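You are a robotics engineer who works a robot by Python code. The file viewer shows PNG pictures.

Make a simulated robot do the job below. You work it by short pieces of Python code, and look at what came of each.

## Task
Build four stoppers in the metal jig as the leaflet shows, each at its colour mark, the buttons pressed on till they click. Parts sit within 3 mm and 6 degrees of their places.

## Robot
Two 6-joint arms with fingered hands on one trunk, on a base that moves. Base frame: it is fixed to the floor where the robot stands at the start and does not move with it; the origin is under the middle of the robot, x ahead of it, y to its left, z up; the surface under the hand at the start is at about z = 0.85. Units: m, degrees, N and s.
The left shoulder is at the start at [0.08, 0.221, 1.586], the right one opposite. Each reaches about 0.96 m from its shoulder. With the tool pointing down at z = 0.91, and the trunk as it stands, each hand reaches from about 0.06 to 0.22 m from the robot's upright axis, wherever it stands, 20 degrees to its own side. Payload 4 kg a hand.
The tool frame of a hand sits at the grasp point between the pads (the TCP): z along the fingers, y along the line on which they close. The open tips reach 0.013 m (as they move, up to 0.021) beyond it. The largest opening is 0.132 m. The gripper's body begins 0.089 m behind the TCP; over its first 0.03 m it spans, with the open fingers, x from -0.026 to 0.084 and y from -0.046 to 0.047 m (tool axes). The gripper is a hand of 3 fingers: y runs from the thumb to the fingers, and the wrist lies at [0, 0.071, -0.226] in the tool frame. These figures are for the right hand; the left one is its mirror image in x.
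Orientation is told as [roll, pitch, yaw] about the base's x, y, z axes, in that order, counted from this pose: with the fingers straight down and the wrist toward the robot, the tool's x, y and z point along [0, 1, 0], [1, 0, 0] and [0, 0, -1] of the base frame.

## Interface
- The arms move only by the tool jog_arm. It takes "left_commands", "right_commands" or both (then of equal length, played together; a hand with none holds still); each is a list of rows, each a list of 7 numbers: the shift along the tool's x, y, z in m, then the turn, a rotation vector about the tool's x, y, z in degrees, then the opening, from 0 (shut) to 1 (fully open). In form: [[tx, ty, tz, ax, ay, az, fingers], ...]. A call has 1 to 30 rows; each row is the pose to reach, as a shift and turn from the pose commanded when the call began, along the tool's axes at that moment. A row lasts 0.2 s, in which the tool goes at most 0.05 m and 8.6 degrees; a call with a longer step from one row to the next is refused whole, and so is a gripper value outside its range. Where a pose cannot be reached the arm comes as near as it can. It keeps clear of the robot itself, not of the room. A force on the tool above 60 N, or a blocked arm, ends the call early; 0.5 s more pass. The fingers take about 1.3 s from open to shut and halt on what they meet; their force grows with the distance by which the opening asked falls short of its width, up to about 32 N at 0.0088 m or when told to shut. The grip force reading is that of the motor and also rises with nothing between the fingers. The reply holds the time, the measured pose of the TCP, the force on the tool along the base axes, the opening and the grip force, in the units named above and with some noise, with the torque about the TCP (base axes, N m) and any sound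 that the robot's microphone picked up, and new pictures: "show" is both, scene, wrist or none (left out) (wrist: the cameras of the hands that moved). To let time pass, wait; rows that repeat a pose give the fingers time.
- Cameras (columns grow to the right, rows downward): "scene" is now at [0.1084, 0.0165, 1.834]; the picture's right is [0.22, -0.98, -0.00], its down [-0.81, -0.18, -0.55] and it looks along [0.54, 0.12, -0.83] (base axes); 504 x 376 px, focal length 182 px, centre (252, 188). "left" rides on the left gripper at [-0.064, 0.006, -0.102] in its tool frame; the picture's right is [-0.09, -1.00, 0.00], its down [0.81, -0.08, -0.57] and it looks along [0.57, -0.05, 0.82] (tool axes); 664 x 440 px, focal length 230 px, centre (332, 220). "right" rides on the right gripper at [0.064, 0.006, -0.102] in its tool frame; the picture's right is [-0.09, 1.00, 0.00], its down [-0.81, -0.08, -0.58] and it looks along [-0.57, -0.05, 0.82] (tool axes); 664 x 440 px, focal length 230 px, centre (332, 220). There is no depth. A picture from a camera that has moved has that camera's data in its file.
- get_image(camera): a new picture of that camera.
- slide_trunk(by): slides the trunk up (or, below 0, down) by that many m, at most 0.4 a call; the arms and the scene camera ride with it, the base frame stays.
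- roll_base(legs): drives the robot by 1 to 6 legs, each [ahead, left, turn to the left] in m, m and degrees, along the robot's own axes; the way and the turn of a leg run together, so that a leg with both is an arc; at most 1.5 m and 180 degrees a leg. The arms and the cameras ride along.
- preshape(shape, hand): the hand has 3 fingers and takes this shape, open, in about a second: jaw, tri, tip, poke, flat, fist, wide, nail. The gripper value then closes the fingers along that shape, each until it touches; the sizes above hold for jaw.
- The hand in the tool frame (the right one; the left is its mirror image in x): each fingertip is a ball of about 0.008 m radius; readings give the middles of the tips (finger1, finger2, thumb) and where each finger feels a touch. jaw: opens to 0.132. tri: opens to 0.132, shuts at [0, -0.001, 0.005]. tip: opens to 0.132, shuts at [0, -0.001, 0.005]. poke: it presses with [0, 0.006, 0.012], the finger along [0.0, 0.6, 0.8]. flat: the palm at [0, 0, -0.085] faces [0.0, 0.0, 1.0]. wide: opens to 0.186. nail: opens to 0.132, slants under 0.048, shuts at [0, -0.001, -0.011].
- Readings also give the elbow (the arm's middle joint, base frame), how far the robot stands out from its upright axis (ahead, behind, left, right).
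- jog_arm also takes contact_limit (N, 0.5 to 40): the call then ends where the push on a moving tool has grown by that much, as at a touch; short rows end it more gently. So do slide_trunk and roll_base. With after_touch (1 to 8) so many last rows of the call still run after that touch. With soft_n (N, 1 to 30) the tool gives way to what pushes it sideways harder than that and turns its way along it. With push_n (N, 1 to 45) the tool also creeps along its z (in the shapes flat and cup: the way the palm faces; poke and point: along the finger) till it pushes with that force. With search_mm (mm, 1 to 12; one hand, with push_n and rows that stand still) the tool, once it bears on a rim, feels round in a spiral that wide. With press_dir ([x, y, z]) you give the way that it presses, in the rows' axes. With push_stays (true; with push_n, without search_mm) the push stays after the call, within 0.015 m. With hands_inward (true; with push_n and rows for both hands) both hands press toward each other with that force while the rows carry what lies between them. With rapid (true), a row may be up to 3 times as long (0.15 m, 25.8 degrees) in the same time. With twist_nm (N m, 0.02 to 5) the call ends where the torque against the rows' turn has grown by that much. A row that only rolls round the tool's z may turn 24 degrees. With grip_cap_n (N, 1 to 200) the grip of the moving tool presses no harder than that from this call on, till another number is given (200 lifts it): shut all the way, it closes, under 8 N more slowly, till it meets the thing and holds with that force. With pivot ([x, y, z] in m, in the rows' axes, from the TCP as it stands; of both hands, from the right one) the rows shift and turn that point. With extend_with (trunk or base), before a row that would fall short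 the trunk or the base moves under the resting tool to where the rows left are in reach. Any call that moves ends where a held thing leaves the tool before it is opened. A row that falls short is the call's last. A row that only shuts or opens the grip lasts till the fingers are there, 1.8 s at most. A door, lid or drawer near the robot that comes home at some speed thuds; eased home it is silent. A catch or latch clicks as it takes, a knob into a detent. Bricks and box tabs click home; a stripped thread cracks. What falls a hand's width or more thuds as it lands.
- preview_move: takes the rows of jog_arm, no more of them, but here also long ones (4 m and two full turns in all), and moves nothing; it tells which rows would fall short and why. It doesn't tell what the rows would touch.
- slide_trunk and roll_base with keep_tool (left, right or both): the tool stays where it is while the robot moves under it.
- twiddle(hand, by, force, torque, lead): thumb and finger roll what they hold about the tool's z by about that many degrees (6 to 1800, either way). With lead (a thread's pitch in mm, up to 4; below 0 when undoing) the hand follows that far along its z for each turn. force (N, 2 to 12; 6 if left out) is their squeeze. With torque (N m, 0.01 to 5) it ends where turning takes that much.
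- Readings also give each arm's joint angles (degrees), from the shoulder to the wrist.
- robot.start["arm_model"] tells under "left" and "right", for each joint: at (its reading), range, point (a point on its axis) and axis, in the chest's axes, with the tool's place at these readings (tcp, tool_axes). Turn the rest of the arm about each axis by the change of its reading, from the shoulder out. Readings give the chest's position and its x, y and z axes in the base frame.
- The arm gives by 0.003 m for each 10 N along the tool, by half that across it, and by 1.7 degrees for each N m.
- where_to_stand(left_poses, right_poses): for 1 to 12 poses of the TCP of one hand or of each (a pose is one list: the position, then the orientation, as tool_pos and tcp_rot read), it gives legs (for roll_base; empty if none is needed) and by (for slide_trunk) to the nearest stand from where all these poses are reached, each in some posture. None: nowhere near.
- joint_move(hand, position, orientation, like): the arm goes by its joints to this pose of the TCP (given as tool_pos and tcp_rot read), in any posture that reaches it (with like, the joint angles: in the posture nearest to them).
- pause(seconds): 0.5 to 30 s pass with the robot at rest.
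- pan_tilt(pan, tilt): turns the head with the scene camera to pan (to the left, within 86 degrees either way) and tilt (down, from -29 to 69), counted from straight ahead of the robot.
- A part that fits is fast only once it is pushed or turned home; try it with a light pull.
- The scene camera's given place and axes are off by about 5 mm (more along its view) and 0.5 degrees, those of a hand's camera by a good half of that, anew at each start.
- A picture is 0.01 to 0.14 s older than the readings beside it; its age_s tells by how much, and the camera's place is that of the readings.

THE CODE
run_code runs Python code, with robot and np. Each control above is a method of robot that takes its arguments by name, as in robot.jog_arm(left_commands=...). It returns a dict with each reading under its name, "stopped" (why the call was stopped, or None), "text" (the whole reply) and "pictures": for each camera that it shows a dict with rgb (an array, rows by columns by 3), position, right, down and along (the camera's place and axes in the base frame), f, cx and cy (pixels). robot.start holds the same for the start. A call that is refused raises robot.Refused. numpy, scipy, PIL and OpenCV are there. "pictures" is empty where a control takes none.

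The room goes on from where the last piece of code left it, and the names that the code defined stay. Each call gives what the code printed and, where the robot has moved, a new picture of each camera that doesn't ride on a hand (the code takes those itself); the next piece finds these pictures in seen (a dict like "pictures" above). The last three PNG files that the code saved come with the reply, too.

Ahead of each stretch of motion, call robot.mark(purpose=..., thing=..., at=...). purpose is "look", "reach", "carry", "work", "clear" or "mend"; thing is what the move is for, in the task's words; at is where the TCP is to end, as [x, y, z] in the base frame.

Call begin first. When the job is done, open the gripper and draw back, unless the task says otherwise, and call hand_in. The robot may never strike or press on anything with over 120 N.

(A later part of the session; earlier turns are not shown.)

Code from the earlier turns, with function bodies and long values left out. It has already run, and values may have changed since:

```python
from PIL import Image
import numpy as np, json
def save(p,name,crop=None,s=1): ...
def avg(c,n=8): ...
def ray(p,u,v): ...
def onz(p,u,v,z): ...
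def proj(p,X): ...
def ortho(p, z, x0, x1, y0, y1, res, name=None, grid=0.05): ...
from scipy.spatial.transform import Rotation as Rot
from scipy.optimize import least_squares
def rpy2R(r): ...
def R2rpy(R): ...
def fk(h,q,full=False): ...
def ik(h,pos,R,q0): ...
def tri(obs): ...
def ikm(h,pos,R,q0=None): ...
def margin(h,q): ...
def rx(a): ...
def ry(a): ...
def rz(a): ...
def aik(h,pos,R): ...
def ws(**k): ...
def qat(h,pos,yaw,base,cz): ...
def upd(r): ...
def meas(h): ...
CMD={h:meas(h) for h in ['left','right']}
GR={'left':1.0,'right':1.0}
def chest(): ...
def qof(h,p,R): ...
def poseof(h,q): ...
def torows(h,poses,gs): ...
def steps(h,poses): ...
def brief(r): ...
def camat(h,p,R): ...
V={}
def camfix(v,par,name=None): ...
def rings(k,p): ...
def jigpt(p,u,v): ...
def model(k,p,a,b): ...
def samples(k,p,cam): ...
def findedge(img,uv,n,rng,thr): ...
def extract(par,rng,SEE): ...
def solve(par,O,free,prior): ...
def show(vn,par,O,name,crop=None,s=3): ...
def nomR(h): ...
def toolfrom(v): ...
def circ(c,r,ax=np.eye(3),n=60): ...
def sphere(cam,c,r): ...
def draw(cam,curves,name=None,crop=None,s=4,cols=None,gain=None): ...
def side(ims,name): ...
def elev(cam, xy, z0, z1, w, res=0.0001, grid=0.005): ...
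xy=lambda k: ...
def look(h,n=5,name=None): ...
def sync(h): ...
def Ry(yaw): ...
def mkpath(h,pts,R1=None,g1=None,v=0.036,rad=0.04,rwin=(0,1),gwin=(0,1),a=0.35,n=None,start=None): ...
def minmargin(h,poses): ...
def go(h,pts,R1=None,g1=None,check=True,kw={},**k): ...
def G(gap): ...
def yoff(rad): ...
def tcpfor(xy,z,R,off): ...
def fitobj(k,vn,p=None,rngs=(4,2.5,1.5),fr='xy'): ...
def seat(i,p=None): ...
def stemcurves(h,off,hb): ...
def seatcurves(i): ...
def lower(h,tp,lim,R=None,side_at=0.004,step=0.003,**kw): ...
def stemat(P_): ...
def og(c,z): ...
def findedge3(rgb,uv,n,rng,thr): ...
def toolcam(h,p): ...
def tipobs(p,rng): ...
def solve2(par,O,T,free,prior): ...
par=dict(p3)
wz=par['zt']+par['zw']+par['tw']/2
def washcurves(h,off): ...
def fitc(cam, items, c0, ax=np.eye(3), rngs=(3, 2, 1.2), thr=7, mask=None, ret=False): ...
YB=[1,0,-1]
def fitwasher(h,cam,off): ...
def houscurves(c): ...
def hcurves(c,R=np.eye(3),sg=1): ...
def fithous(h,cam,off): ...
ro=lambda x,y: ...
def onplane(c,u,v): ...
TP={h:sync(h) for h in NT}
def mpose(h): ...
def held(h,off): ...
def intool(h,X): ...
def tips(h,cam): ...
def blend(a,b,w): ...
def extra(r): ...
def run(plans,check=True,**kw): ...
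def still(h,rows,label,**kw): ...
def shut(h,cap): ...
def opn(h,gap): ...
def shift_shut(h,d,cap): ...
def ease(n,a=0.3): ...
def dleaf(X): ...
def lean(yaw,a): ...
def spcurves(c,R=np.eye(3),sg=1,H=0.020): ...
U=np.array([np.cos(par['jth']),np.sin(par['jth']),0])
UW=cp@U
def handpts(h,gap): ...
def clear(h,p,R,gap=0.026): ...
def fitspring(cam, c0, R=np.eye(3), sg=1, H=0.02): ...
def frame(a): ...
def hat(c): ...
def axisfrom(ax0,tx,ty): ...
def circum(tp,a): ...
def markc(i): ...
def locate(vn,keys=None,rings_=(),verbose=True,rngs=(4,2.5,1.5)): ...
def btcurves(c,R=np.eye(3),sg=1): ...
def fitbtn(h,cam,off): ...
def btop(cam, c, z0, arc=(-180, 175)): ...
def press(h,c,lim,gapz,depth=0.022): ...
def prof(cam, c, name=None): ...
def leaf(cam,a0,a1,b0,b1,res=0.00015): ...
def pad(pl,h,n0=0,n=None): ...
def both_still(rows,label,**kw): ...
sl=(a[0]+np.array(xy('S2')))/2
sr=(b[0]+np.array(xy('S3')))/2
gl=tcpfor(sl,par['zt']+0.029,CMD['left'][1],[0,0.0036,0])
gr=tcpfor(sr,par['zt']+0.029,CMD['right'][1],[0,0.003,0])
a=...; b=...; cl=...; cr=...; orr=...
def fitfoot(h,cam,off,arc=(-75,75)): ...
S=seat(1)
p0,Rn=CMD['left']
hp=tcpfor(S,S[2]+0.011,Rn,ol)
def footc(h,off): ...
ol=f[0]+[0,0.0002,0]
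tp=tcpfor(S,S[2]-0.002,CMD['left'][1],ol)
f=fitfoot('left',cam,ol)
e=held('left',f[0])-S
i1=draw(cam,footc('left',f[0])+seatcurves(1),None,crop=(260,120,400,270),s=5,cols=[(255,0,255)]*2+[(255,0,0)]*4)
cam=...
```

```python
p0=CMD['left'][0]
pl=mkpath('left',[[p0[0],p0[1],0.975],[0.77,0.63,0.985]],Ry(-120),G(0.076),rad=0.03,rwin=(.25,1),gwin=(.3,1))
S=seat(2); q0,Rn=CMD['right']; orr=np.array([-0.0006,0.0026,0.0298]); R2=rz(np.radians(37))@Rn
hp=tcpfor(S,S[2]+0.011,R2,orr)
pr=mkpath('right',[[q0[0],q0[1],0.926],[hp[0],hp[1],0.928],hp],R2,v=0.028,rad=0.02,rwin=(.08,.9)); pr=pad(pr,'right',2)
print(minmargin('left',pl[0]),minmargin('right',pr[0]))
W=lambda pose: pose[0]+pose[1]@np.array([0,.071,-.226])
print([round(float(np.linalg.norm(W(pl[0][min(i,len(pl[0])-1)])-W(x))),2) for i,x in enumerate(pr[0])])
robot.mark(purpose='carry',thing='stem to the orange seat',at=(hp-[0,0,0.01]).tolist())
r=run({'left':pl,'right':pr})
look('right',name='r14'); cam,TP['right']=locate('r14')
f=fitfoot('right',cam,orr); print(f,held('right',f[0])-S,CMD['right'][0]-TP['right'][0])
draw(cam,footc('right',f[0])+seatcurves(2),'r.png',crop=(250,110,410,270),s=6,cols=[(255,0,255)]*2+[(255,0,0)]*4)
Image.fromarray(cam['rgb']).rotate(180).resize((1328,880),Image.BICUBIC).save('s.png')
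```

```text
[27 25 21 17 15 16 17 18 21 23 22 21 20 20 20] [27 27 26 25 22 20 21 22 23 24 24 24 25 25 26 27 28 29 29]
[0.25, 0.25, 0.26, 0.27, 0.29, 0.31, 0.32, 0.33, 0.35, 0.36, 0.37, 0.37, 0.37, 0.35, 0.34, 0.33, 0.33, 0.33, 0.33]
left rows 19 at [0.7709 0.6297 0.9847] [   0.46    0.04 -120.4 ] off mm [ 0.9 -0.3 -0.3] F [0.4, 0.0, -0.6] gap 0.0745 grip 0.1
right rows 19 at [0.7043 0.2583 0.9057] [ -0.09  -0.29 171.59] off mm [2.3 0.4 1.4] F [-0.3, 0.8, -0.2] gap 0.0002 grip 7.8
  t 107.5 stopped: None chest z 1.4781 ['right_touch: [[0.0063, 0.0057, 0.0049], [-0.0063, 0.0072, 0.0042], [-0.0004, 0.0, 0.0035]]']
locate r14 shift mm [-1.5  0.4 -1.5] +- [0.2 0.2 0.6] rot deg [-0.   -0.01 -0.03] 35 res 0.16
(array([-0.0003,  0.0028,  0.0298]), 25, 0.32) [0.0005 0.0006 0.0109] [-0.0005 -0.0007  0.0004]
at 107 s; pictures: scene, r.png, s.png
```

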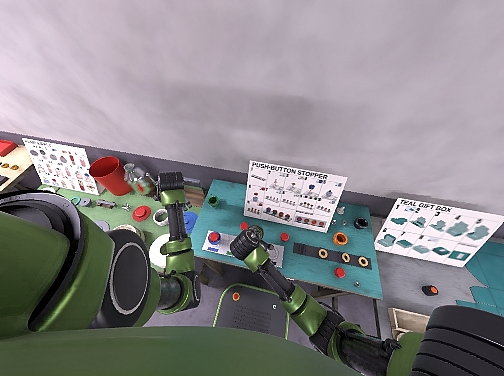

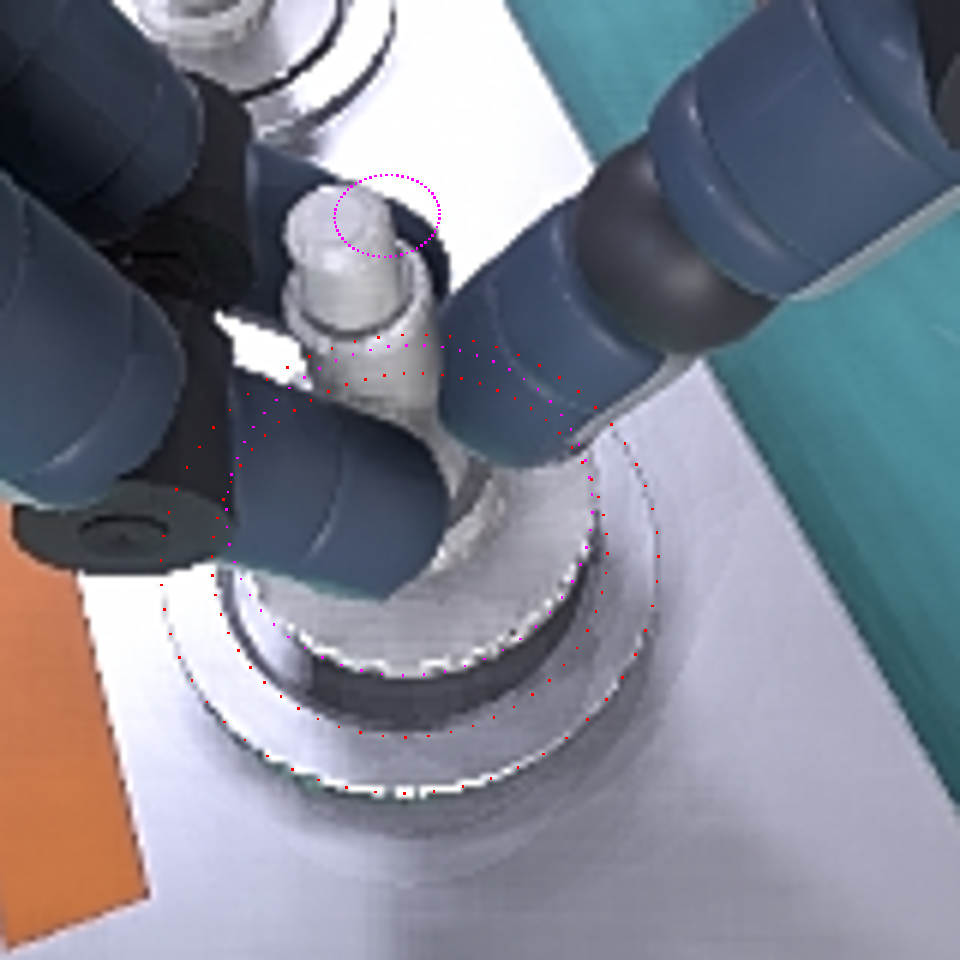

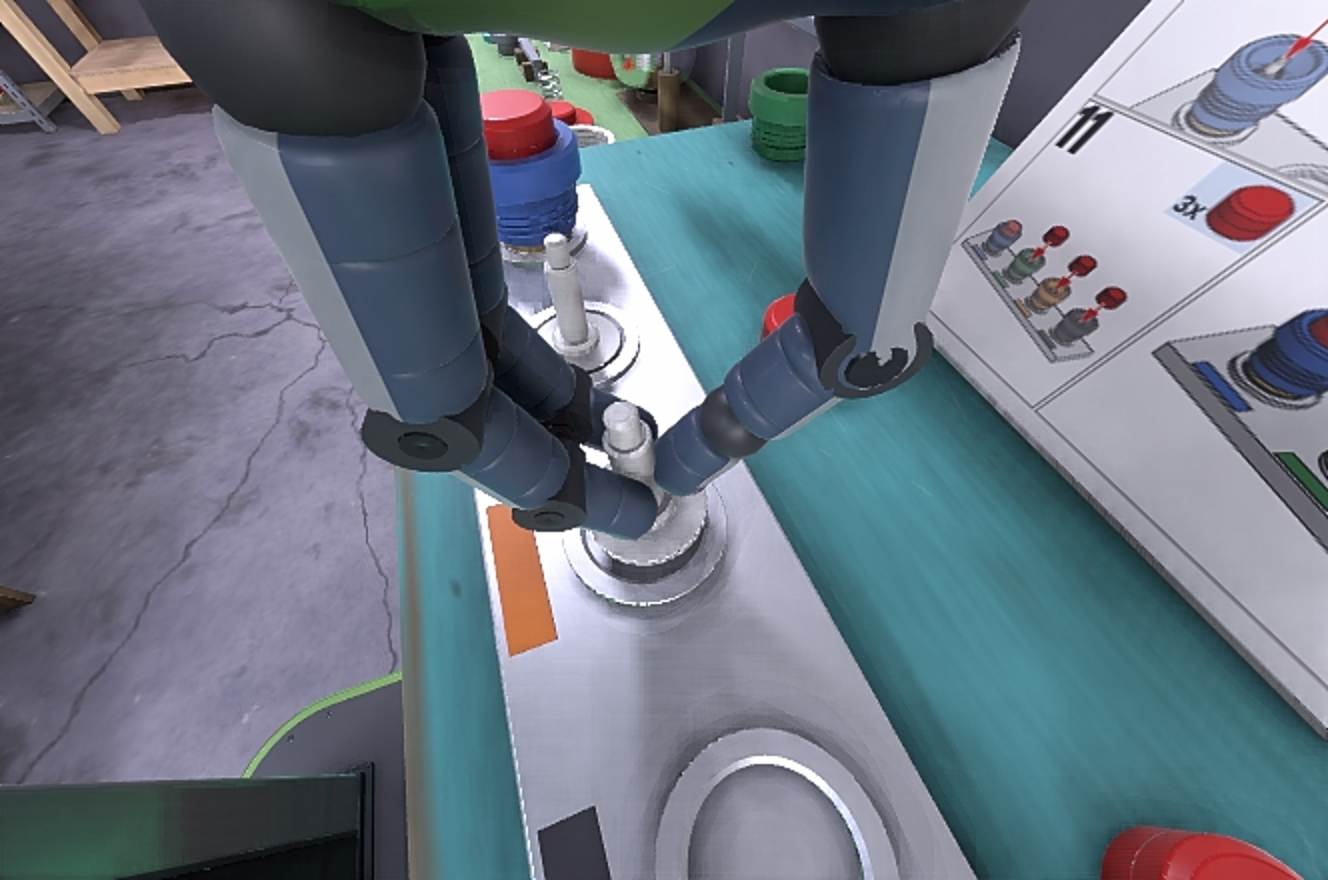

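```python
def setstem(h,i,off,nm,label,nxt):
    S=seat(i); tp=tcpfor(S,S[2]-0.002,CMD[h][1],off)
    r=lower(h,tp,2,side_at=0.003,step=0.002)
    look(h,name=nm+'a'); cam,TP[h]=locate(nm+'a')
    f=fitfoot(h,cam,off); e=held(h,f[0])-S; print(f,e)
    kw=dict(crop=(260,120,400,270),s=5,cols=[(255,0,255)]*2+[(255,0,0)]*4)
    i1=draw(cam,footc(h,f[0])+seatcurves(i),None,**kw)
    if np.linalg.norm(e[:2])<0.0018 and e[2]<0.004:
        robot.mark(purpose='clear',thing=label,at=nxt)
        r=opn(h,0.03); look(h,name=nm+'b'); cam,TP[h]=locate(nm+'b')
        print('tip off',fitc(cam,[(0.0039,0.0495,0,355)],S)[0]-S)
    side([i1,draw(cam,stemat(S)+seatcurves(i),None,**kw)],h[0]+'.png')
setstem('right',2,f[0]+[0,-0.0002,0],'r15','stem in the orange seat',[0.70,0.259,0.96])
```

```text
right rows 7 at [0.7005 0.2597 0.8968] [  0.01  -0.28 172.12] off mm [-1.5  1.5  5.4] F [0.2, -0.7, -0.2] gap 0.0002 grip 8.2
  t 109.3 stopped: stopped in row 7 (right hand): the force on the tool changed by as much as was asked; the  chest z 1.4781 ['right_touch: [[0.006, 0.0062, 0.0053], [-0.0055, 0.006, 0.0033], [-0.0005, 0.0001, 0.0043]]']
locate r15a shift mm [ 1.9 -0.5 -1.9] +- [0.2 0.2 0.7] rot deg [-0.   -0.02 -0.02] 31 res 0.24
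(array([-0.0009,  0.0029,  0.0298]), 25, 0.31) [-0.0001  0.0017  0.0016]
open [0.701  0.2596 0.8965] off mm [ 0.4 -0.1 -0.2] gap 0.0312 grip 0.1 F [-0.3, -1.2, 0.2] tips [[0.0112, 0.0229, 0.0049], [-0.0119, 0.0239, 0.0051], [-0.0004, -0.0245, 0.0034]] None []
locate r15b shift mm [ 1.8 -0.5 -2.2] +- [0.1 0.1 0.4] rot deg [-0.04 -0.02  0.  ] 54 res 0.25
tip off [0.0004 0.0005 0.    ]
at 111 s; pictures: scene, r.png
```

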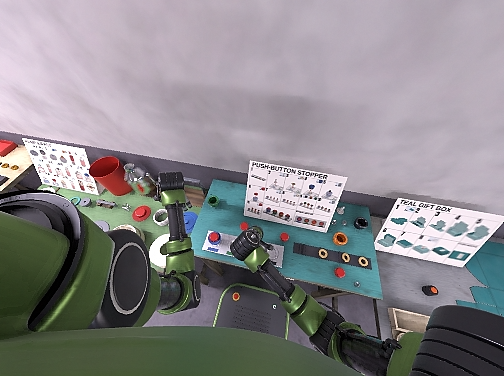

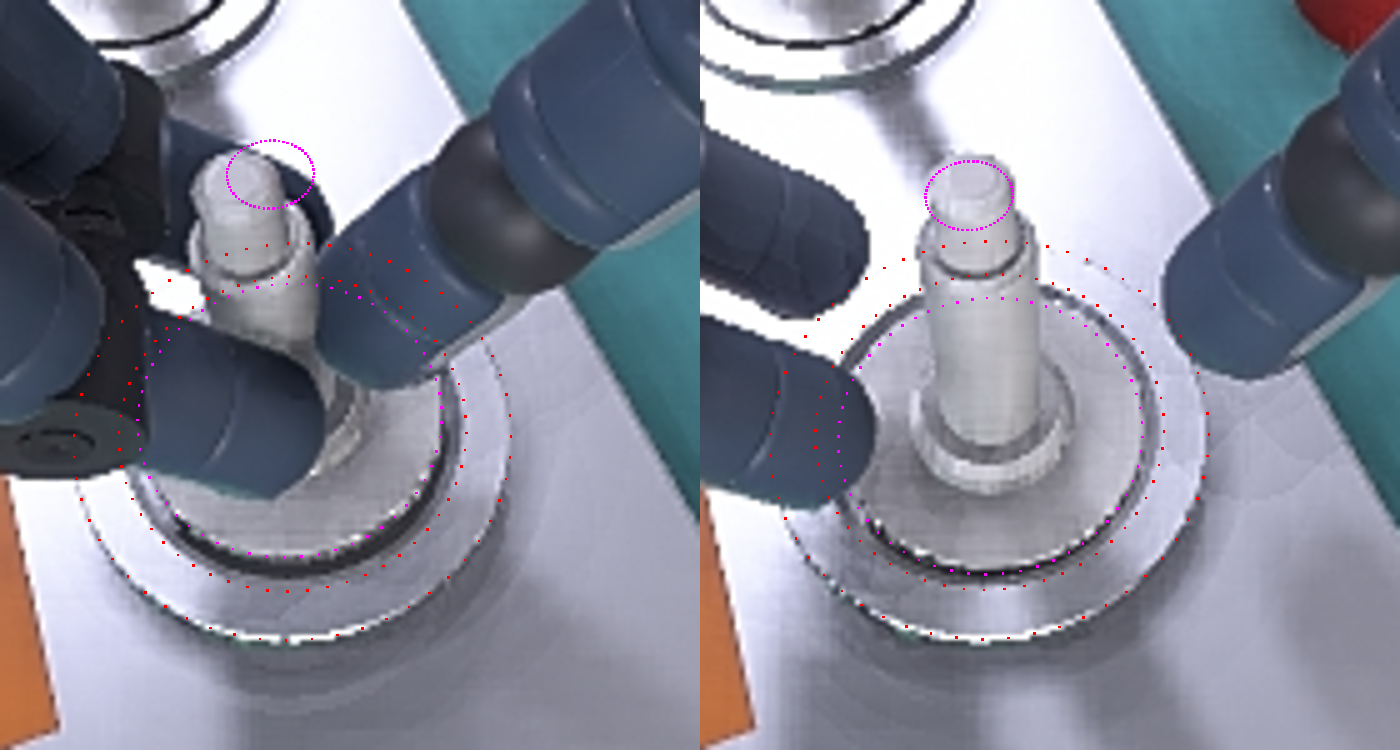

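```python
CMD['right']=(TP['right'][0].copy(),CMD['right'][1])
def onwall(c,u,v): d=ray(c,u,v); return c['position']+d*(UW-c['position']@U)/(d@U)
C={vn:camfix(V[vn],par) for vn in V}
print('band edge left',onwall(C['l18'],*ro(650,217)),onwall(C['l18'],*ro(100,218)),onwall(C['l9'],*ro(650,147)))
print('band edge right',onwall(C['r10'],*ro(1200,95)),onwall(C['r2'],*ro(800,207)),onwall(C['r2'],*ro(1100,254)),onwall(C['r1'],*ro(800,324)))
for a in [0,6,10]:
  for yaw in range(105,171,10):
    R=lean(yaw,-a); p=tcpfor(xy('S4'),par['zt']+0.029,R,[0,0.003,0]); q=qof('right',p,R)
    print(a,yaw,clear('right',p,R,0.024),clear('right',p+[0,0,0.04],R,0.034),None if q is None else round(margin('right',q)))
```

```text
band edge left [1.0408 0.4171 0.9503] [1.0287 0.5267 0.9504] [1.0154 0.6471 0.9514]
band edge right [ 1.0965 -0.0874  0.951 ] [ 1.0934 -0.0594  0.9516] [ 1.1158 -0.2624  0.9527] [ 1.0962 -0.085   0.9538]
0 105 [ 48  34 -53  40  28   7] [ 36  30 -31  40  28   7] 38
0 115 [ 47  39 -43  33  21  18] [ 37  33 -23  32  21  18] 43
0 125 [ 48  43 -32  25  14  18] [ 39  32 -14  25  14  18] 49
0 135 [ 50  42 -22  18  10  17] [36 28 -4 17 10 17] 42
0 145 [ 48  38 -11  12   6  17] [36 25  6 11  6 17] 30
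0 155 [47 35 -1  8  5 17] [36 26 16  6  5 17] 17
0 165 [48 35  9  4  5 16] [38 30 22  2  5 16] 3
6 105 [ 44  35 -33  43  37  31] [ 34  31 -14  44  37  31] 41
6 115 [ 45  40 -22  36  29  32] [37 32 -4 36 29 32] 47
6 125 [ 49  42 -12  29  23  30] [38 31  6 28 23 30] 52
6 135 [49 41 -1 21 17 28] [38 30 16 20 17 28] 42
6 145 [49 39 10 15 13 26] [39 32 26 14 13 26] 29
6 155 [51 41 20  9 10 24] [42 36 35  8 10 24] 15
6 165 [54 44 29  5  9 22] [45 41 39  4  9 22] 0
10 105 [ 42  34 -21  43  44  42] [33 30 -2 44 44 42] 44
10 115 [45 40 -9 39 36 40] [37 32  9 38 36 40] 50
10 125 [49 42  2 31 28 38] [38 32 19 30 28 38] 54
10 135 [50 41 13 23 22 36] [39 34 29 22 22 36] 41
10 145 [51 42 23 17 17 32] [41 37 39 15 17 32] 28
10 155 [54 46 33 11 13 29] [44 41 45  9 13 29] 13
10 165 [58 52 43  6 11 25] [47 46 49  5 11 25] -2
at 111 s; pictures: none, as the robot has not moved
```

```python
R4=lean(145,-8); gp=tcpfor(xy('S4'),par['zt']+0.024,R4,[0,0.003,0.005]); p0=CMD['right'][0]
hv=gp+[0,0,0.042]
pr=mkpath('right',[[p0[0],p0[1],0.965],[0.84,-0.12,0.965],[1.02,-0.135,0.96],hv],R4,G(0.030),v=0.04,rad=0.05,rwin=(.1,.7),a=0.2)
cl_=np.array([clear('right',p,R,g*.132) for (p,R),g in zip(*pr)]); print(cl_[:,:3].min(1),cl_[:,3:].min(1),minmargin('right',pr[0]))
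print(np.array([p for p,R in pr[0]])[:7])
assert cl_.min()>=12
robot.mark(purpose='reach',thing='stem for the black stopper',at=gp.tolist())
r=run({'right':pr})
cam=look('right',name='r16'); a=fitobj('S4','r16'); print(a,xy('S4'))
draw(cam,stemat(np.r_[a[0],par['zt']])+tips('right',cam),'r.png',crop=(260,130,400,260),s=6)
Image.fromarray(cam['rgb']).rotate(180).resize((1328,880),Image.BICUBIC).save('s.png')
```

```text
[122 132 143 144 136 129 122 114 107  99  92  87  89  81  57  41  35  33  36  35  34] [296 296 294 287 279 271 263 255 247 240 232 225 212 184 147 110  72  39  22  16  15] [29 26 23 23 25 23 21 20 19 20 20 22 20 19 20 21 21 23 25 26 26]
[[0.7027 0.2591 0.9014]
 [0.7028 0.2589 0.9215]
 [0.7062 0.2495 0.9498]
 [0.7172 0.2192 0.9647]
 [0.7301 0.1834 0.965 ]
 [0.7431 0.1475 0.965 ]
 [0.7561 0.1117 0.965 ]]
right rows 21 at [ 1.0355 -0.1237  0.9253] [ -8.36   0.15 144.95] off mm [-5.  -2.9  2.5] F [1.0, -1.6, -0.5] gap 0.031 grip 0.0
  t 115.1 stopped: None chest z 1.478 []
(array([ 1.0381, -0.1158]), 44, 0.19920112560657915) (np.float64(1.0383894705218755), np.float64(-0.11852042259549807))
at 115 s; pictures: scene, r.png, s.png
```

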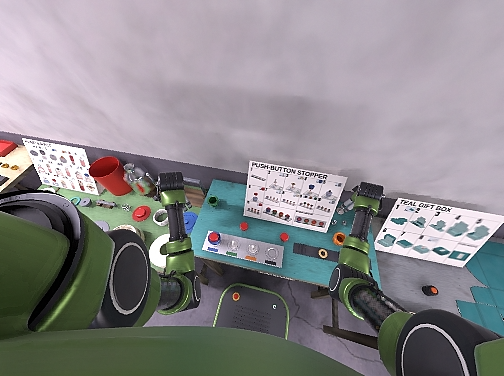

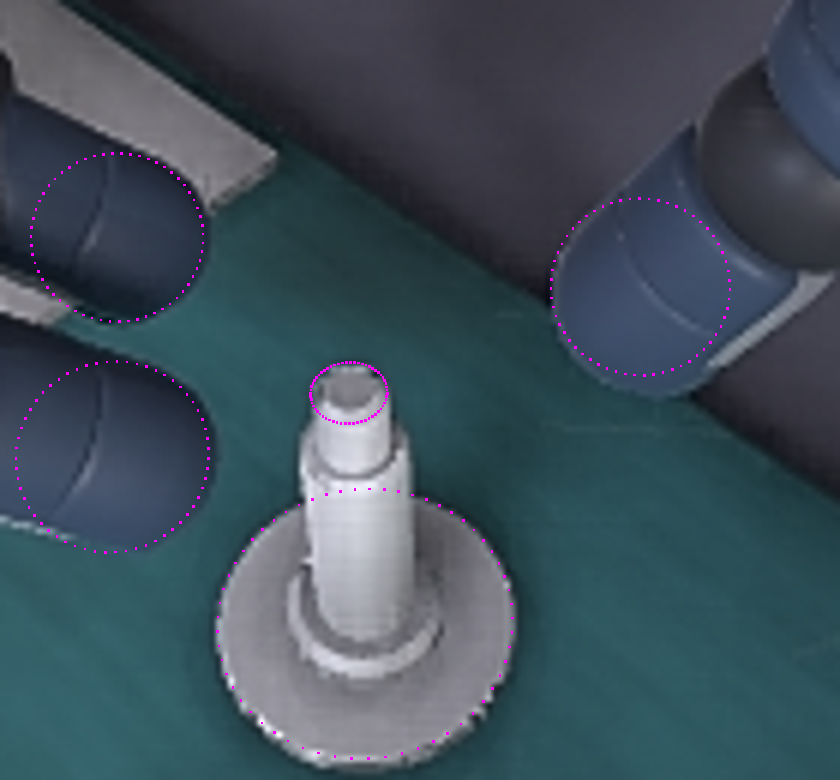

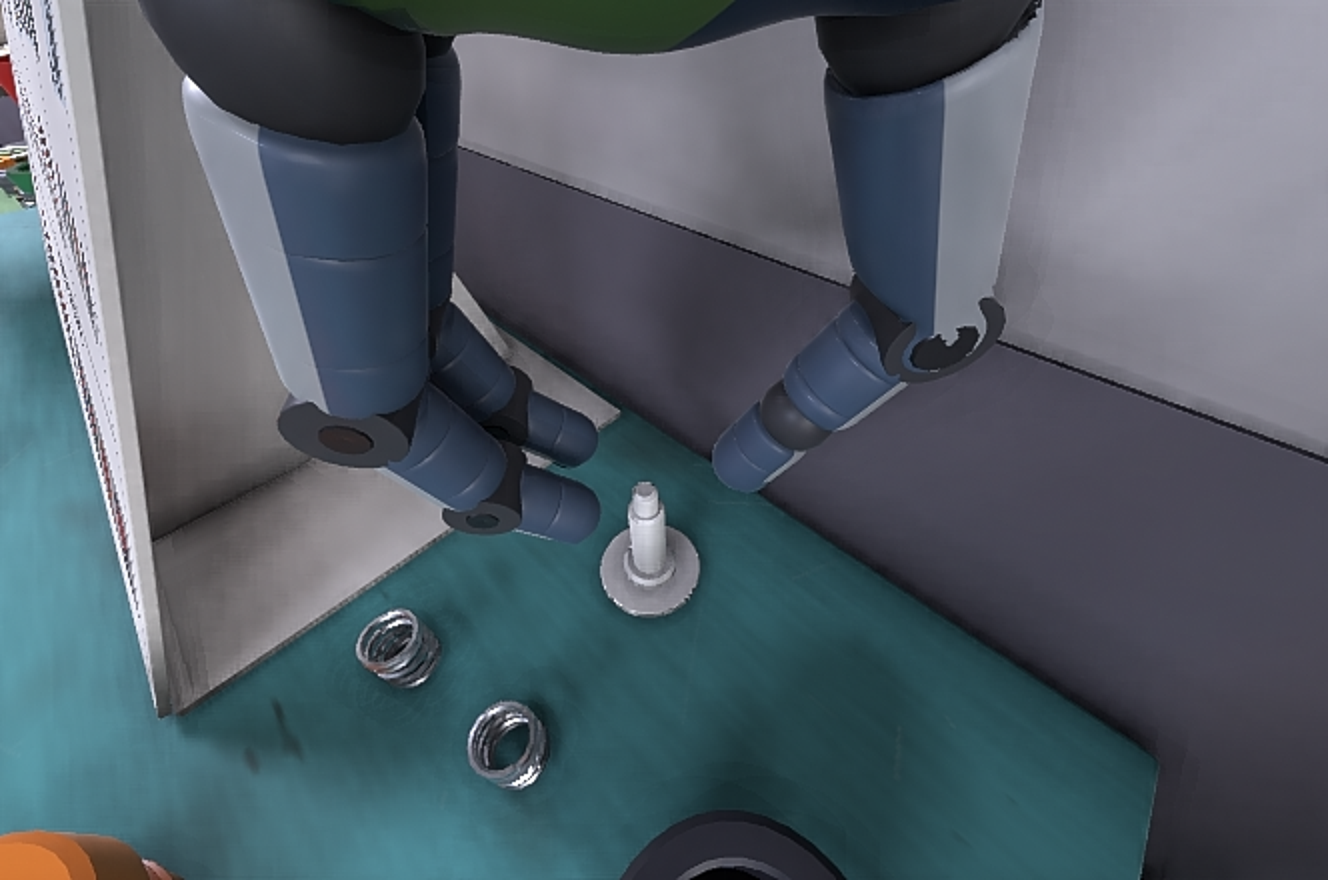

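```python
CMD['right']=blend(CMD['right'],TP['right'],0.8)
gp=tcpfor([1.0382,-0.1162],par['zt']+0.024,CMD['right'][1],[0,0.003,0.005]); p0=CMD['right'][0]
r=go('right',[[gp[0],gp[1],p0[2]-0.012],gp],None,G(0.024),v=0.009,rad=0.008,kw=dict(contact_limit=4))
cam=look('right',name='r17'); a=fitobj('S4','r17'); o=intool('right',np.r_[a[0],par['zt']+0.024]); print(a,o)
draw(cam,stemat(np.r_[a[0],par['zt']])+tips('right',cam),'r.png',crop=(260,150,400,280),s=6)
```

```text
right rows 8 at [ 1.0421 -0.1175  0.8814] [ -8.41   0.24 144.9 ] off mm [1.9 1.  0.6] F [-0.5, 0.0, 0.5] gap 0.0242 grip 0.1
  t 117.7 stopped: None chest z 1.478 []
(array([ 1.0391, -0.1147]), 35, 0.4965340020923334) [0.0003 0.004  0.0056]
at 118 s; pictures: scene, r.png
```

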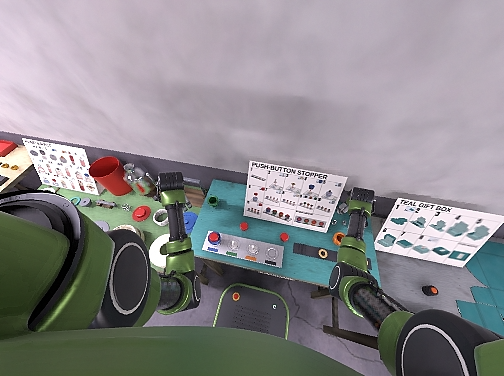

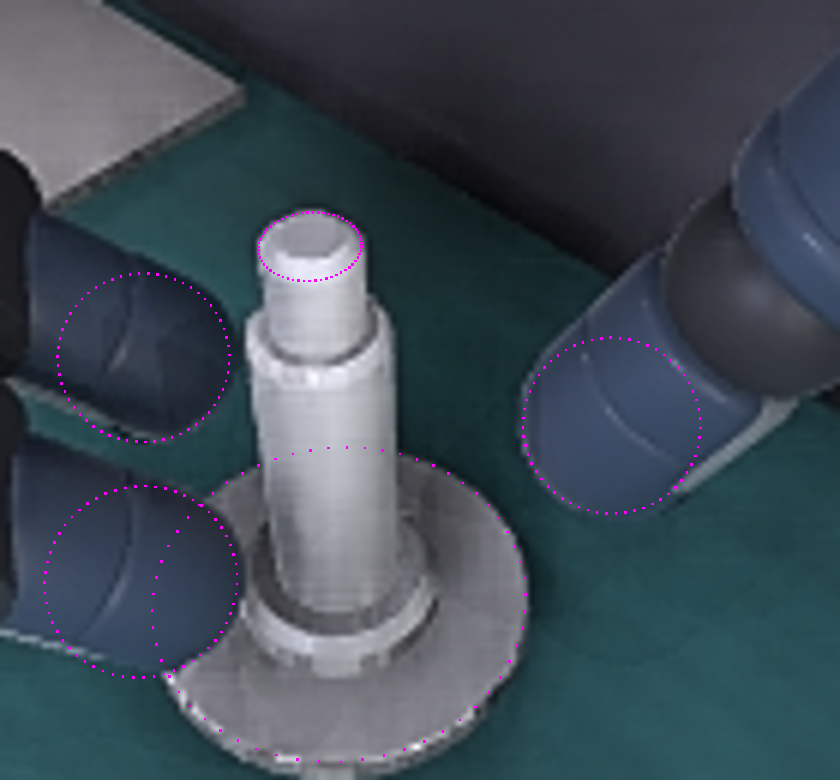

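```python
r=shut('right',8)
cam=look('right',name='r18'); a=fitobj('S4','r18'); o4=intool('right',np.r_[a[0],par['zt']]); print(a,o4)
i1=draw(cam,stemat(np.r_[a[0],par['zt']])+tips('right',cam),None,crop=(260,150,400,280),s=5)
assert len([t for t in r['right_touch'] if t is not None and not isinstance(t,str)])==3
S=seat(3); p0,Rn=CMD['right']; R2=lean(160,-6)
hp=tcpfor(S,S[2]+0.012,R2,o4)
pr=mkpath('right',[[p0[0],p0[1],0.95],[0.86,-0.125,0.955],[hp[0],hp[1],0.935],hp],R2,v=0.036,rad=0.035,rwin=(.35,.9),a=0.22)
cl_=np.array([clear('right',p,R,0.005) for (p,R),g in zip(*pr)]); print(cl_.min(1),minmargin('right',pr[0]))
assert cl_.min()>=10
robot.mark(purpose='carry',thing='stem to the black seat',at=(hp-[0,0,0.011]).tolist())
r=run({'right':pr})
look('right',name='r19'); cam,TP['right']=locate('r19')
ax4=Rn.T@np.array([0,0,1.])
F=TP['right'][1]@frame(ax4)
f=fitc(cam,[(0.0191,0.002,-75,75,[1,1,1])],held('right',o4),F,thr=9); print(f,f[0]-S,intool('right',f[0]),CMD['right'][0]-TP['right'][0])
i2=draw(cam,[circ(f[0]+F[:,2]*z,rr,F) for rr,z in [(0.019,0.002),(0.004,0.049)]]+seatcurves(3),None,crop=(260,120,400,280),s=5,cols=[(255,0,255)]*2+[(255,0,0)]*4)
side([i1,i2],'r.png')
```

```text
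shut [ 1.0408 -0.1166  0.882 ] off mm [0.3 1.7 1.2] gap 0.0004 grip 5.6 F [0.1, 0.4, 0.4] tips [[0.0116, 0.0084, 0.0047], [-0.012, 0.0119, 0.0057], [0.0002, -0.0061, 0.0041]] None ['right_touch: [[0.0063, 0.0067, 0.0054], [-0.0061, 0.0091, 0.0043], [0.0003, 0.001, 0.0046]]']
(array([ 1.0384, -0.1124]), 24, 0.28696957438572623) [0.0024 0.0045 0.0302]
[ 15  15  18  23  27  38  53  73  80  80  89  98 107 116 125 135 142 138 134 133] [28 27 26 24 23 22 21 19 21 25 23 22 21 22 22 24 26 29 30 30]
right rows 20 at [0.7156 0.1689 0.9049] [ -6.19  -0.01 159.75] off mm [ 2.3  2.  -0.9] F [0.0, -0.7, -0.2] gap 0.0 grip 5.4
  t 124.4 stopped: None chest z 1.4784 ['right_touch: [[0.0051, 0.0071, 0.0047], [-0.0064, 0.0097, 0.005], [0.0002, 0.0017, 0.0037]]']
locate r19 shift mm [ 0.2 -0.1 -2. ] +- [0.2 0.4 0.8] rot deg [-0.   -0.01 -0.  ] 32 res 0.12
(array([0.7108, 0.1707, 0.8727]), 26, 0.13) [0.0014 0.0014 0.0092] [0.0033 0.0053 0.03  ] [-0.0022 -0.0016  0.0027]
at 124 s; pictures: scene, r.png
```

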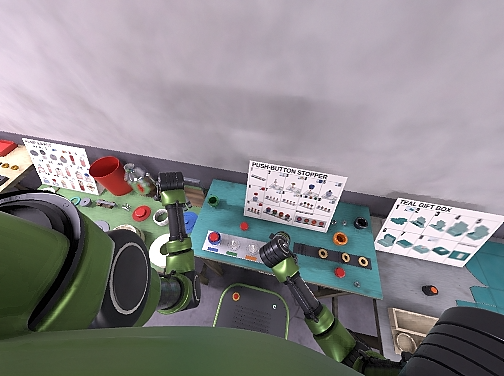

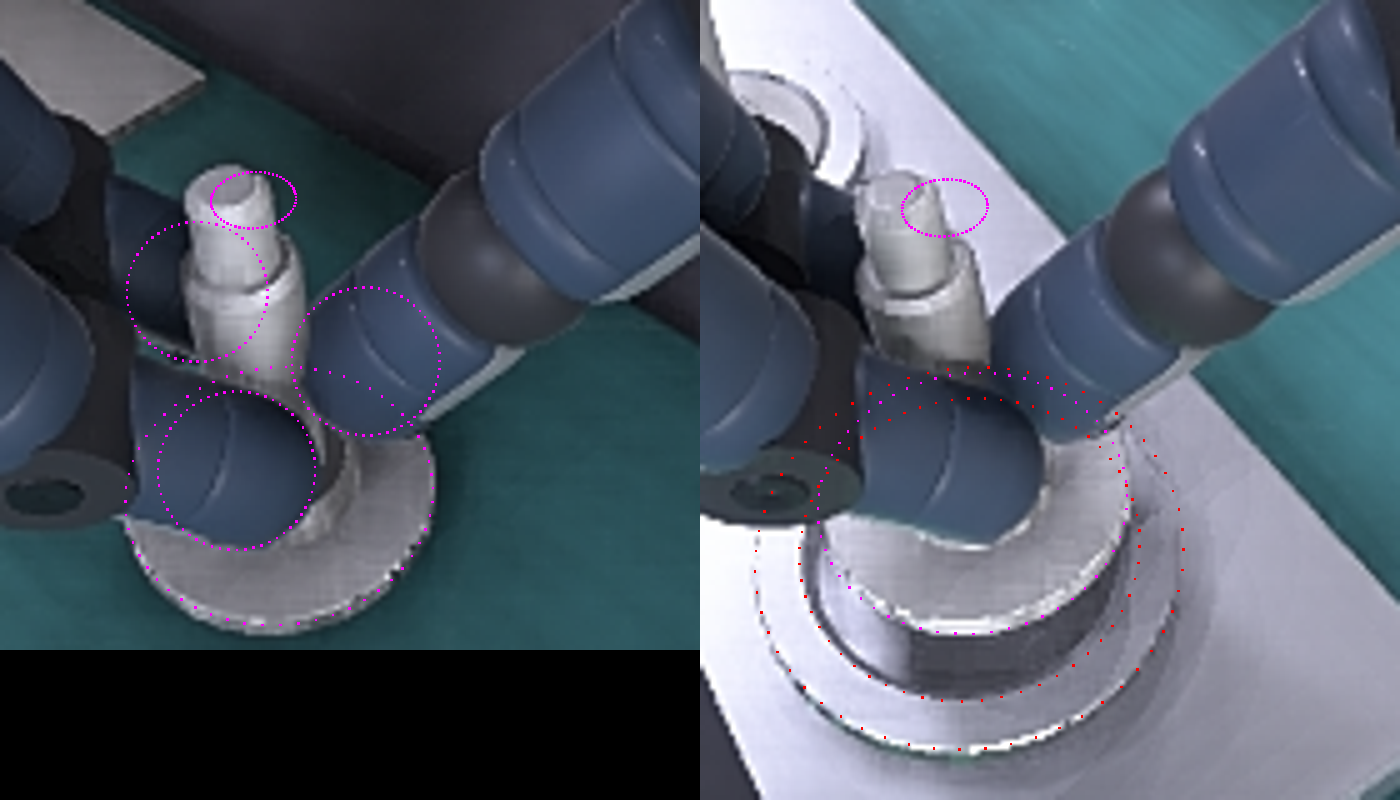

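```python
o4=intool('right',f[0]); CMD['right']=blend(CMD['right'],TP['right'],0.7)
setstem('right',3,o4,'r20','stem in the black seat',[0.71,0.169,0.95])
```

```text
right rows 7 at [0.7144 0.1691 0.8958] [ -6.16   0.03 159.76] off mm [-0.1  1.6  4. ] F [1.1, -0.5, 1.3] gap 0.0 grip 5.4
  t 126.0 stopped: None chest z 1.4785 ['right_touch: [[0.0052, 0.0072, 0.0046], [-0.0057, 0.0098, 0.0049], [0.0, 0.0006, 0.0042]]']
locate r20a shift mm [ 0.2 -0.9 -2.3] +- [0.1 0.4 0.7] rot deg [-0.01 -0.01 -0.01] 32 res 0.12
(array([0.002, 0.006, 0.03 ]), 29, 0.13) [ 0.0001  0.0021 -0.0001]
at 126 s; pictures: scene, r.png
```

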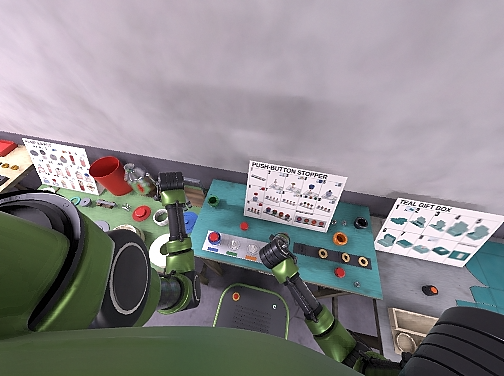

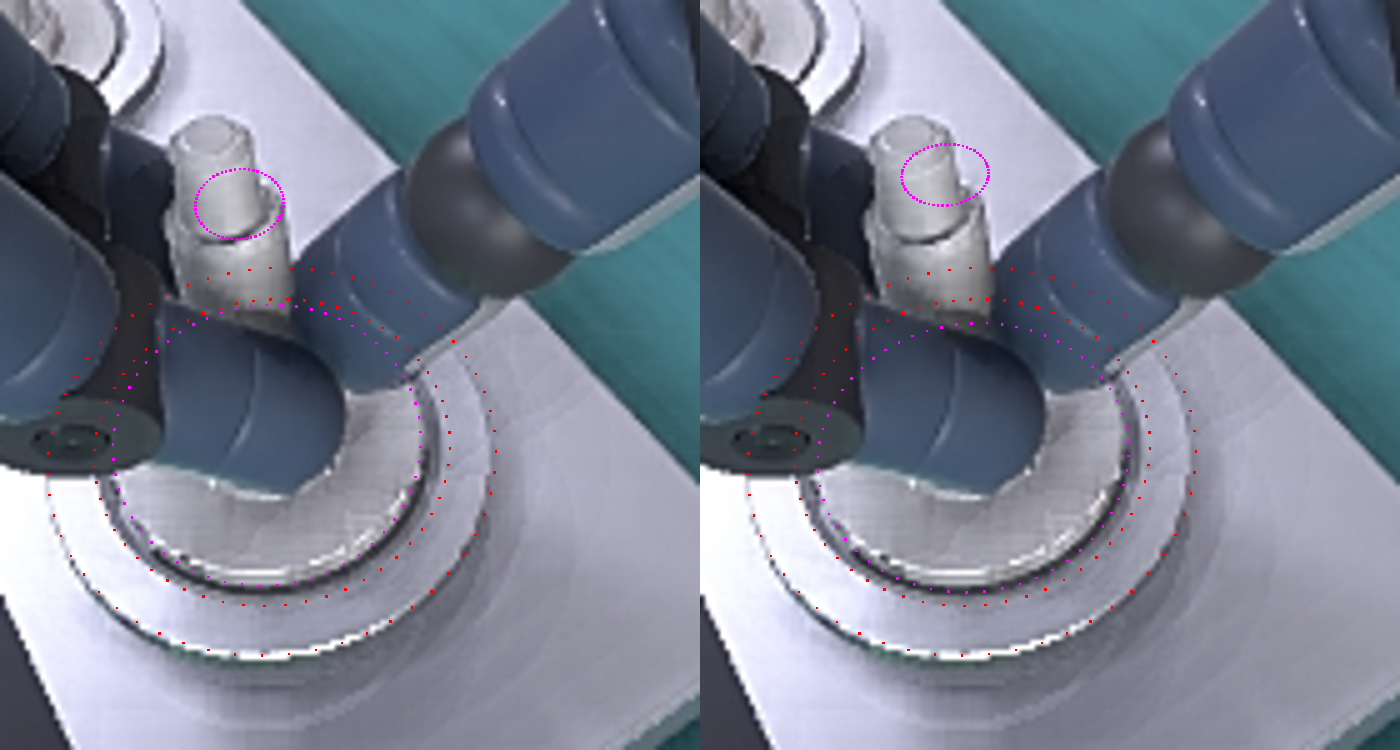

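```python
robot.mark(purpose='clear',thing='stem in the black seat',at=[0.71,0.169,0.95])
r=opn('right',0.03); look('right',name='r21'); cam,TP['right']=locate('r21'); S=seat(3)
print('tip off',fitc(cam,[(0.0039,0.0495,0,355)],S)[0]-S)
draw(cam,stemat(S)+seatcurves(3),'r.png',crop=(260,120,400,270),s=6,cols=[(255,0,255)]*2+[(255,0,0)]*4)
# the tilted washer: fit its plane from four earlier views
def wfit(x0,views):
    x=np.array(x0,float)
    def FR(x): return Rot.from_rotvec([x[3],x[4],0]).as_matrix()
    for rng in (4,2.5,1.5):
        O=[]
        for vn in views:
            cam=camfix(V[vn],par); t=np.linspace(0,2*np.pi,180,endpoint=False); L=np.concatenate([np.stack([0.019*np.cos(t),0.019*np.sin(t),0*t+z],1) for z in (-0.0018,0.0018)])
            uv=proj(cam,x[:3]+L@FR(x).T); th=np.linspace(0,2*np.pi,48,endpoint=False); n=np.stack([np.cos(th),np.sin(th)],1); j=np.argmax(uv@n.T,0)
            pt,ok=findedge(cam['rgb'].astype(float)@[.6,.4,0],uv[j],n,rng,12); O.append((cam,L[j][ok],pt[ok],n[ok]))
        s=least_squares(lambda x: np.concatenate([((pt-proj(c,x[:3]+L@FR(x).T))*n).sum(1) for c,L,pt,n in O]),x,x_scale=[1e-3]*3+[.05]*2,loss='soft_l1',f_scale=.4); x=s.x
    return x,np.median(abs(s.fun)),FR(x)
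w3,e,F3=wfit([0.797,-0.153,0.860,0.35,0],['r0','r1','r2','r10']); print(w3,np.degrees(w3[3:]),e)
w2,e,F2=wfit([0.782,-0.0535,0.862,0,0],['r0','r1','r2','r10']); print(w2,np.degrees(w2[3:]),e)
def og(c,z): 
    c=dict(c,rgb=np.clip(c['rgb'].astype(float)*1.8,0,255).astype(np.uint8)); return ortho(c,z,0.75,0.84,-0.20,-0.11,0.0002,grid=0.01)
side([og(camfix(V[vn],par),0.8605) for vn in ['r0','r2','r10']],'s.png')
```

```text
open [0.7134 0.1678 0.8939] off mm [-1.   0.1  1.6] gap 0.0299 grip 0.1 F [-0.3, -0.1, 1.3] tips [[0.0119, 0.0236, 0.0043], [-0.012, 0.0236, 0.0056], [0.0001, -0.0244, 0.004]] None []
locate r21 shift mm [ 0.7  0.3 -1.5] +- [0.2 0.4 1.2] rot deg [ 0.   -0.01 -0.02] 26 res 0.12
tip off [-0.0001 -0.0002  0.    ]
[ 0.7977 -0.1547  0.8599  0.3428  0.0321] [19.6395  1.8391] 0.3754312326039907
[ 0.7822 -0.0533  0.8611  0.0115 -0.0047] [ 0.6567 -0.2697] 0.37813624185334305
at 127 s; pictures: scene, r.png, s.png
```

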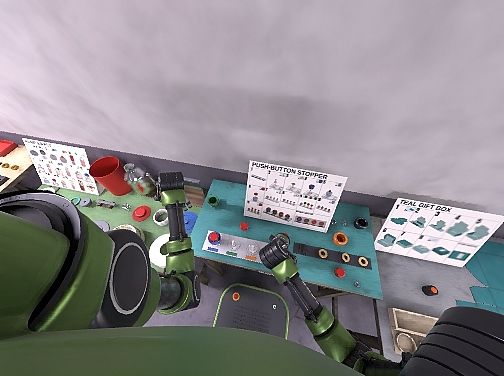

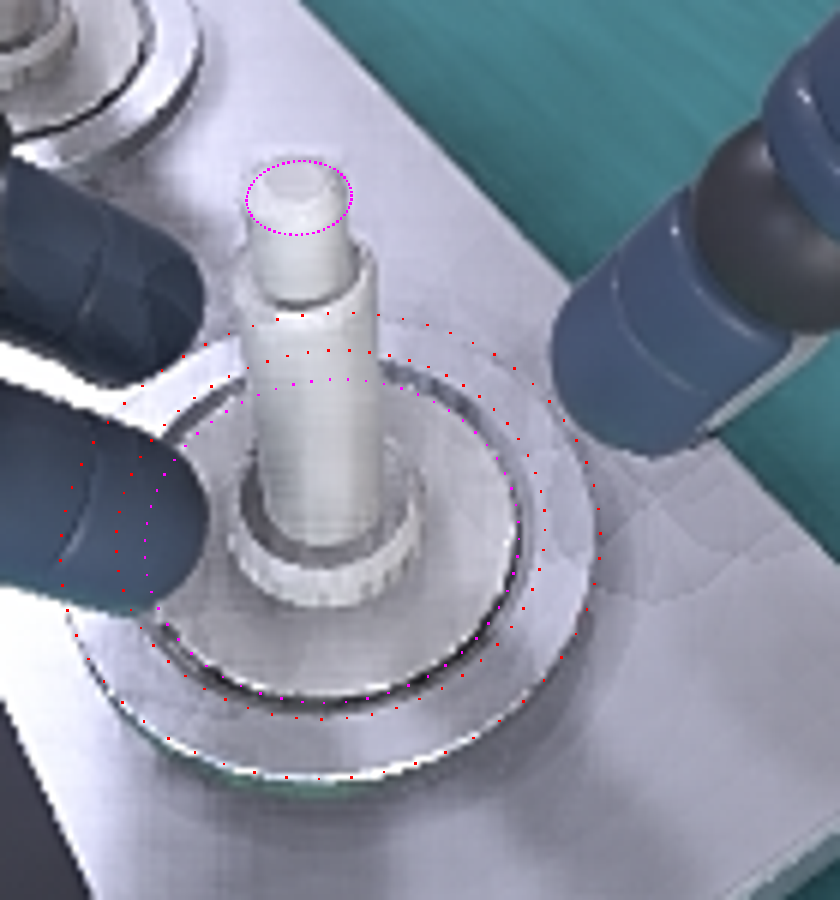

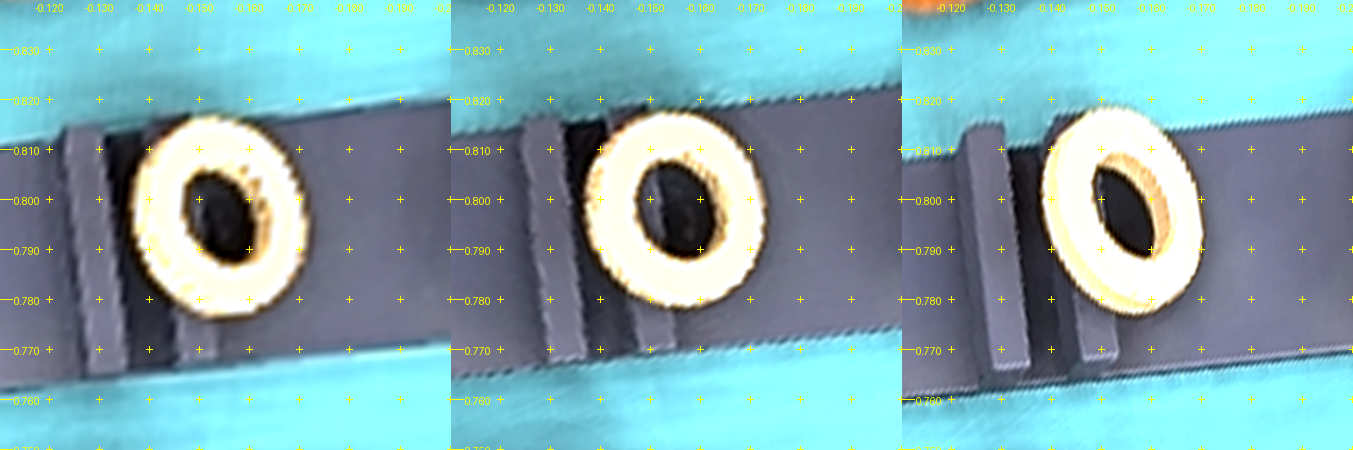

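```python
CMD['right']=blend(CMD['right'],TP['right'],0.5)
p0=CMD['right'][0]; RW=Ry(100)
def reachwasher(k,via,R,nm,label):
    gp=tcpfor(xy(k),0.8685,R,[0,0.0003,0]); p0=CMD['right'][0]
    pr=mkpath('right',[[p0[0],p0[1],0.955]]+via+[gp+[0,0,0.08],gp+[0,0,0.026]],R,G(0.054),v=0.036,rad=0.025,rwin=(.15,.92),gwin=(.2,.8),a=0.22)
    print(minmargin('right',pr[0]),min(clear('right',p,R_,.05).min() for p,R_ in pr[0]))
    robot.mark(purpose='reach',thing=label,at=gp.tolist())
    r=run({'right':pr})
    cam=look('right',name=nm); w=fitobj(k,nm); print(w,xy(k))
    draw(cam,[circ([*w[0],par['zt']+par['zw']+par['tw']],par['rw'])]+tips('right',cam),'r.png',crop=(230,110,434,260),s=5)
    return w[0]
w=reachwasher('W2',[],RW,'r22','washer for the green stopper')
```

```text
[31 28 24 22 21 19 18 16 15 14 15 17 17] 96
right rows 13 at [ 0.7844 -0.0527  0.8965] [  0.15   0.22 100.09] off mm [2.  1.1 2. ] F [0.1, 0.0, 1.1] gap 0.0534 grip 0.1
  t 130.3 stopped: None chest z 1.4784 []
(array([ 0.7835, -0.0529]), 48, 0.2577204995706112) (np.float64(0.782352719682422), np.float64(-0.05348942749670322))
at 130 s; pictures: scene, r.png
```

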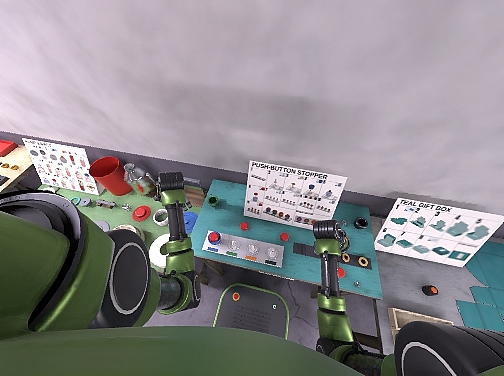

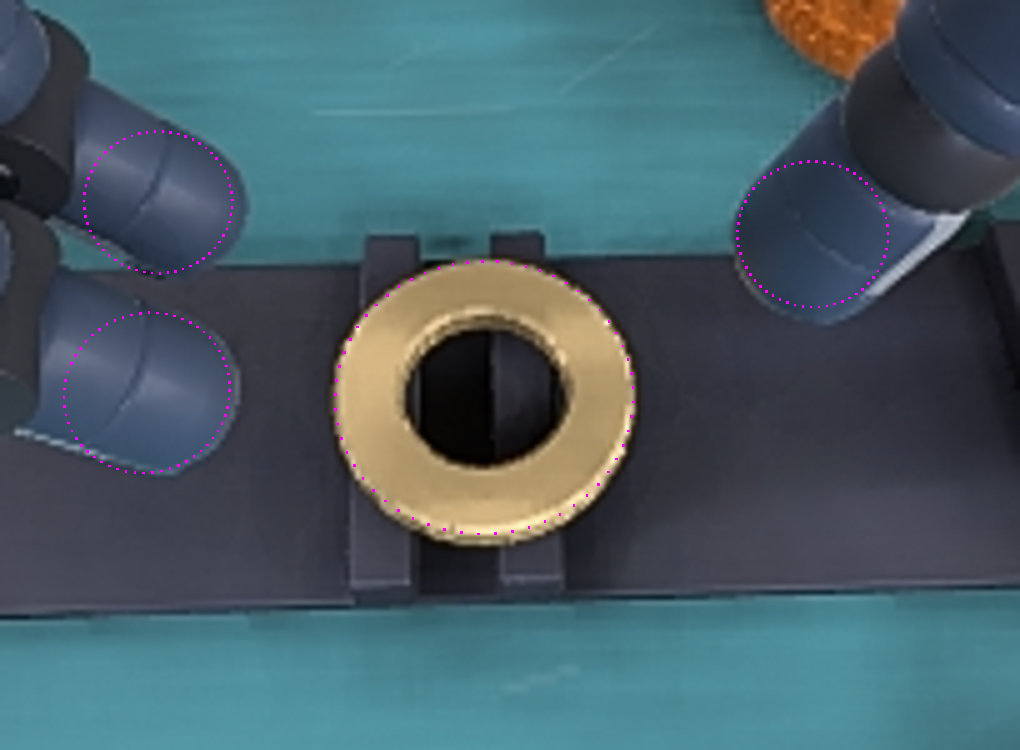

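```python
def gripwasher(k,w,nm,dy=0.0):
    CMD['right']=blend(CMD['right'],TP['right'],0.3)
    gp=tcpfor(w,0.8682,CMD['right'][1],[0,0.0003-dy,0])
    r=go('right',[gp],None,G(0.049),v=0.008,kw=dict(contact_limit=3))
    cam=look('right',name=nm+'a'); p=dict(par); p[k+'x'],p[k+'y']=w; w=fitobj(k,nm+'a',p)[0]; o=intool('right',np.r_[w,wz]); print(o,r['right_fingertips'])
    kw=dict(crop=(250,150,410,270),s=4)
    i1=draw(cam,[circ([*w,par['zt']+par['zw']+par['tw']],par['rw'])]+tips('right',cam),None,**kw)
    if np.abs(o[:2]-[0,0.0003-dy]).max()<0.0025:
        r=shut('right',8); cam=look('right',name=nm+'b'); f=fitwasher('right',cam,np.array([0,-0.001,0.0055])); print(f); o=f[0]
    side([i1,draw(cam,washcurves('right',o)+tips('right',cam),None,**kw)],'r.png'); return o
def washcurves(h,off): 
    R=TP[h][1]; return [circ(held(h,off+[0,0,-0.002]),0.0185,R),circ(held(h,off+[0,0,-0.002]),0.0112,R)]
def fitwasher(h,cam,off):
    R=TP[h][1]
    c,n,e=fitc(cam,[(0.019,-0.0012,130,230,YB),(0.019,0.0015,-45,45,YB),(0.0106,0.002,120,240,[-1,0,1]),(0.0108,-0.0015,-60,60,[-1,0,1])],held(h,off),R)
    return intool(h,c),n,e
offw=gripwasher('W2',(w+np.array(xy('W2')))/2,'r23',0.002)
```

```text
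right rows 6 at [ 0.7841 -0.0519  0.8688] [  0.01   0.09 100.  ] off mm [ 1.5 -0.3  0.6] F [-0.2, -0.6, 0.1] gap 0.0494 grip 0.1
  t 132.0 stopped: None chest z 1.4784 []
[ 0.0016 -0.0008  0.0065] [[0.0117, 0.0329, 0.0059], [-0.0119, 0.0328, 0.0049], [-0.0003, -0.0344, 0.0034]]
shut [ 0.7839 -0.0522  0.8687] off mm [ 1.  -0.6  0.4] gap 0.03 grip 5.3 F [0.8, 1.1, 0.8] tips [[0.0113, 0.0245, 0.0055], [-0.0117, 0.0228, 0.0052], [0.0001, -0.0224, 0.0036]] None ['right_touch: [[0.0089, 0.0192, 0.005], [-0.0089, 0.0181, 0.0045], [0.0009, -0.0174, 0.0043]]']
(array([0.0012, 0.0005, 0.0055]), 87, 0.39)
at 133 s; pictures: scene, r.png
```

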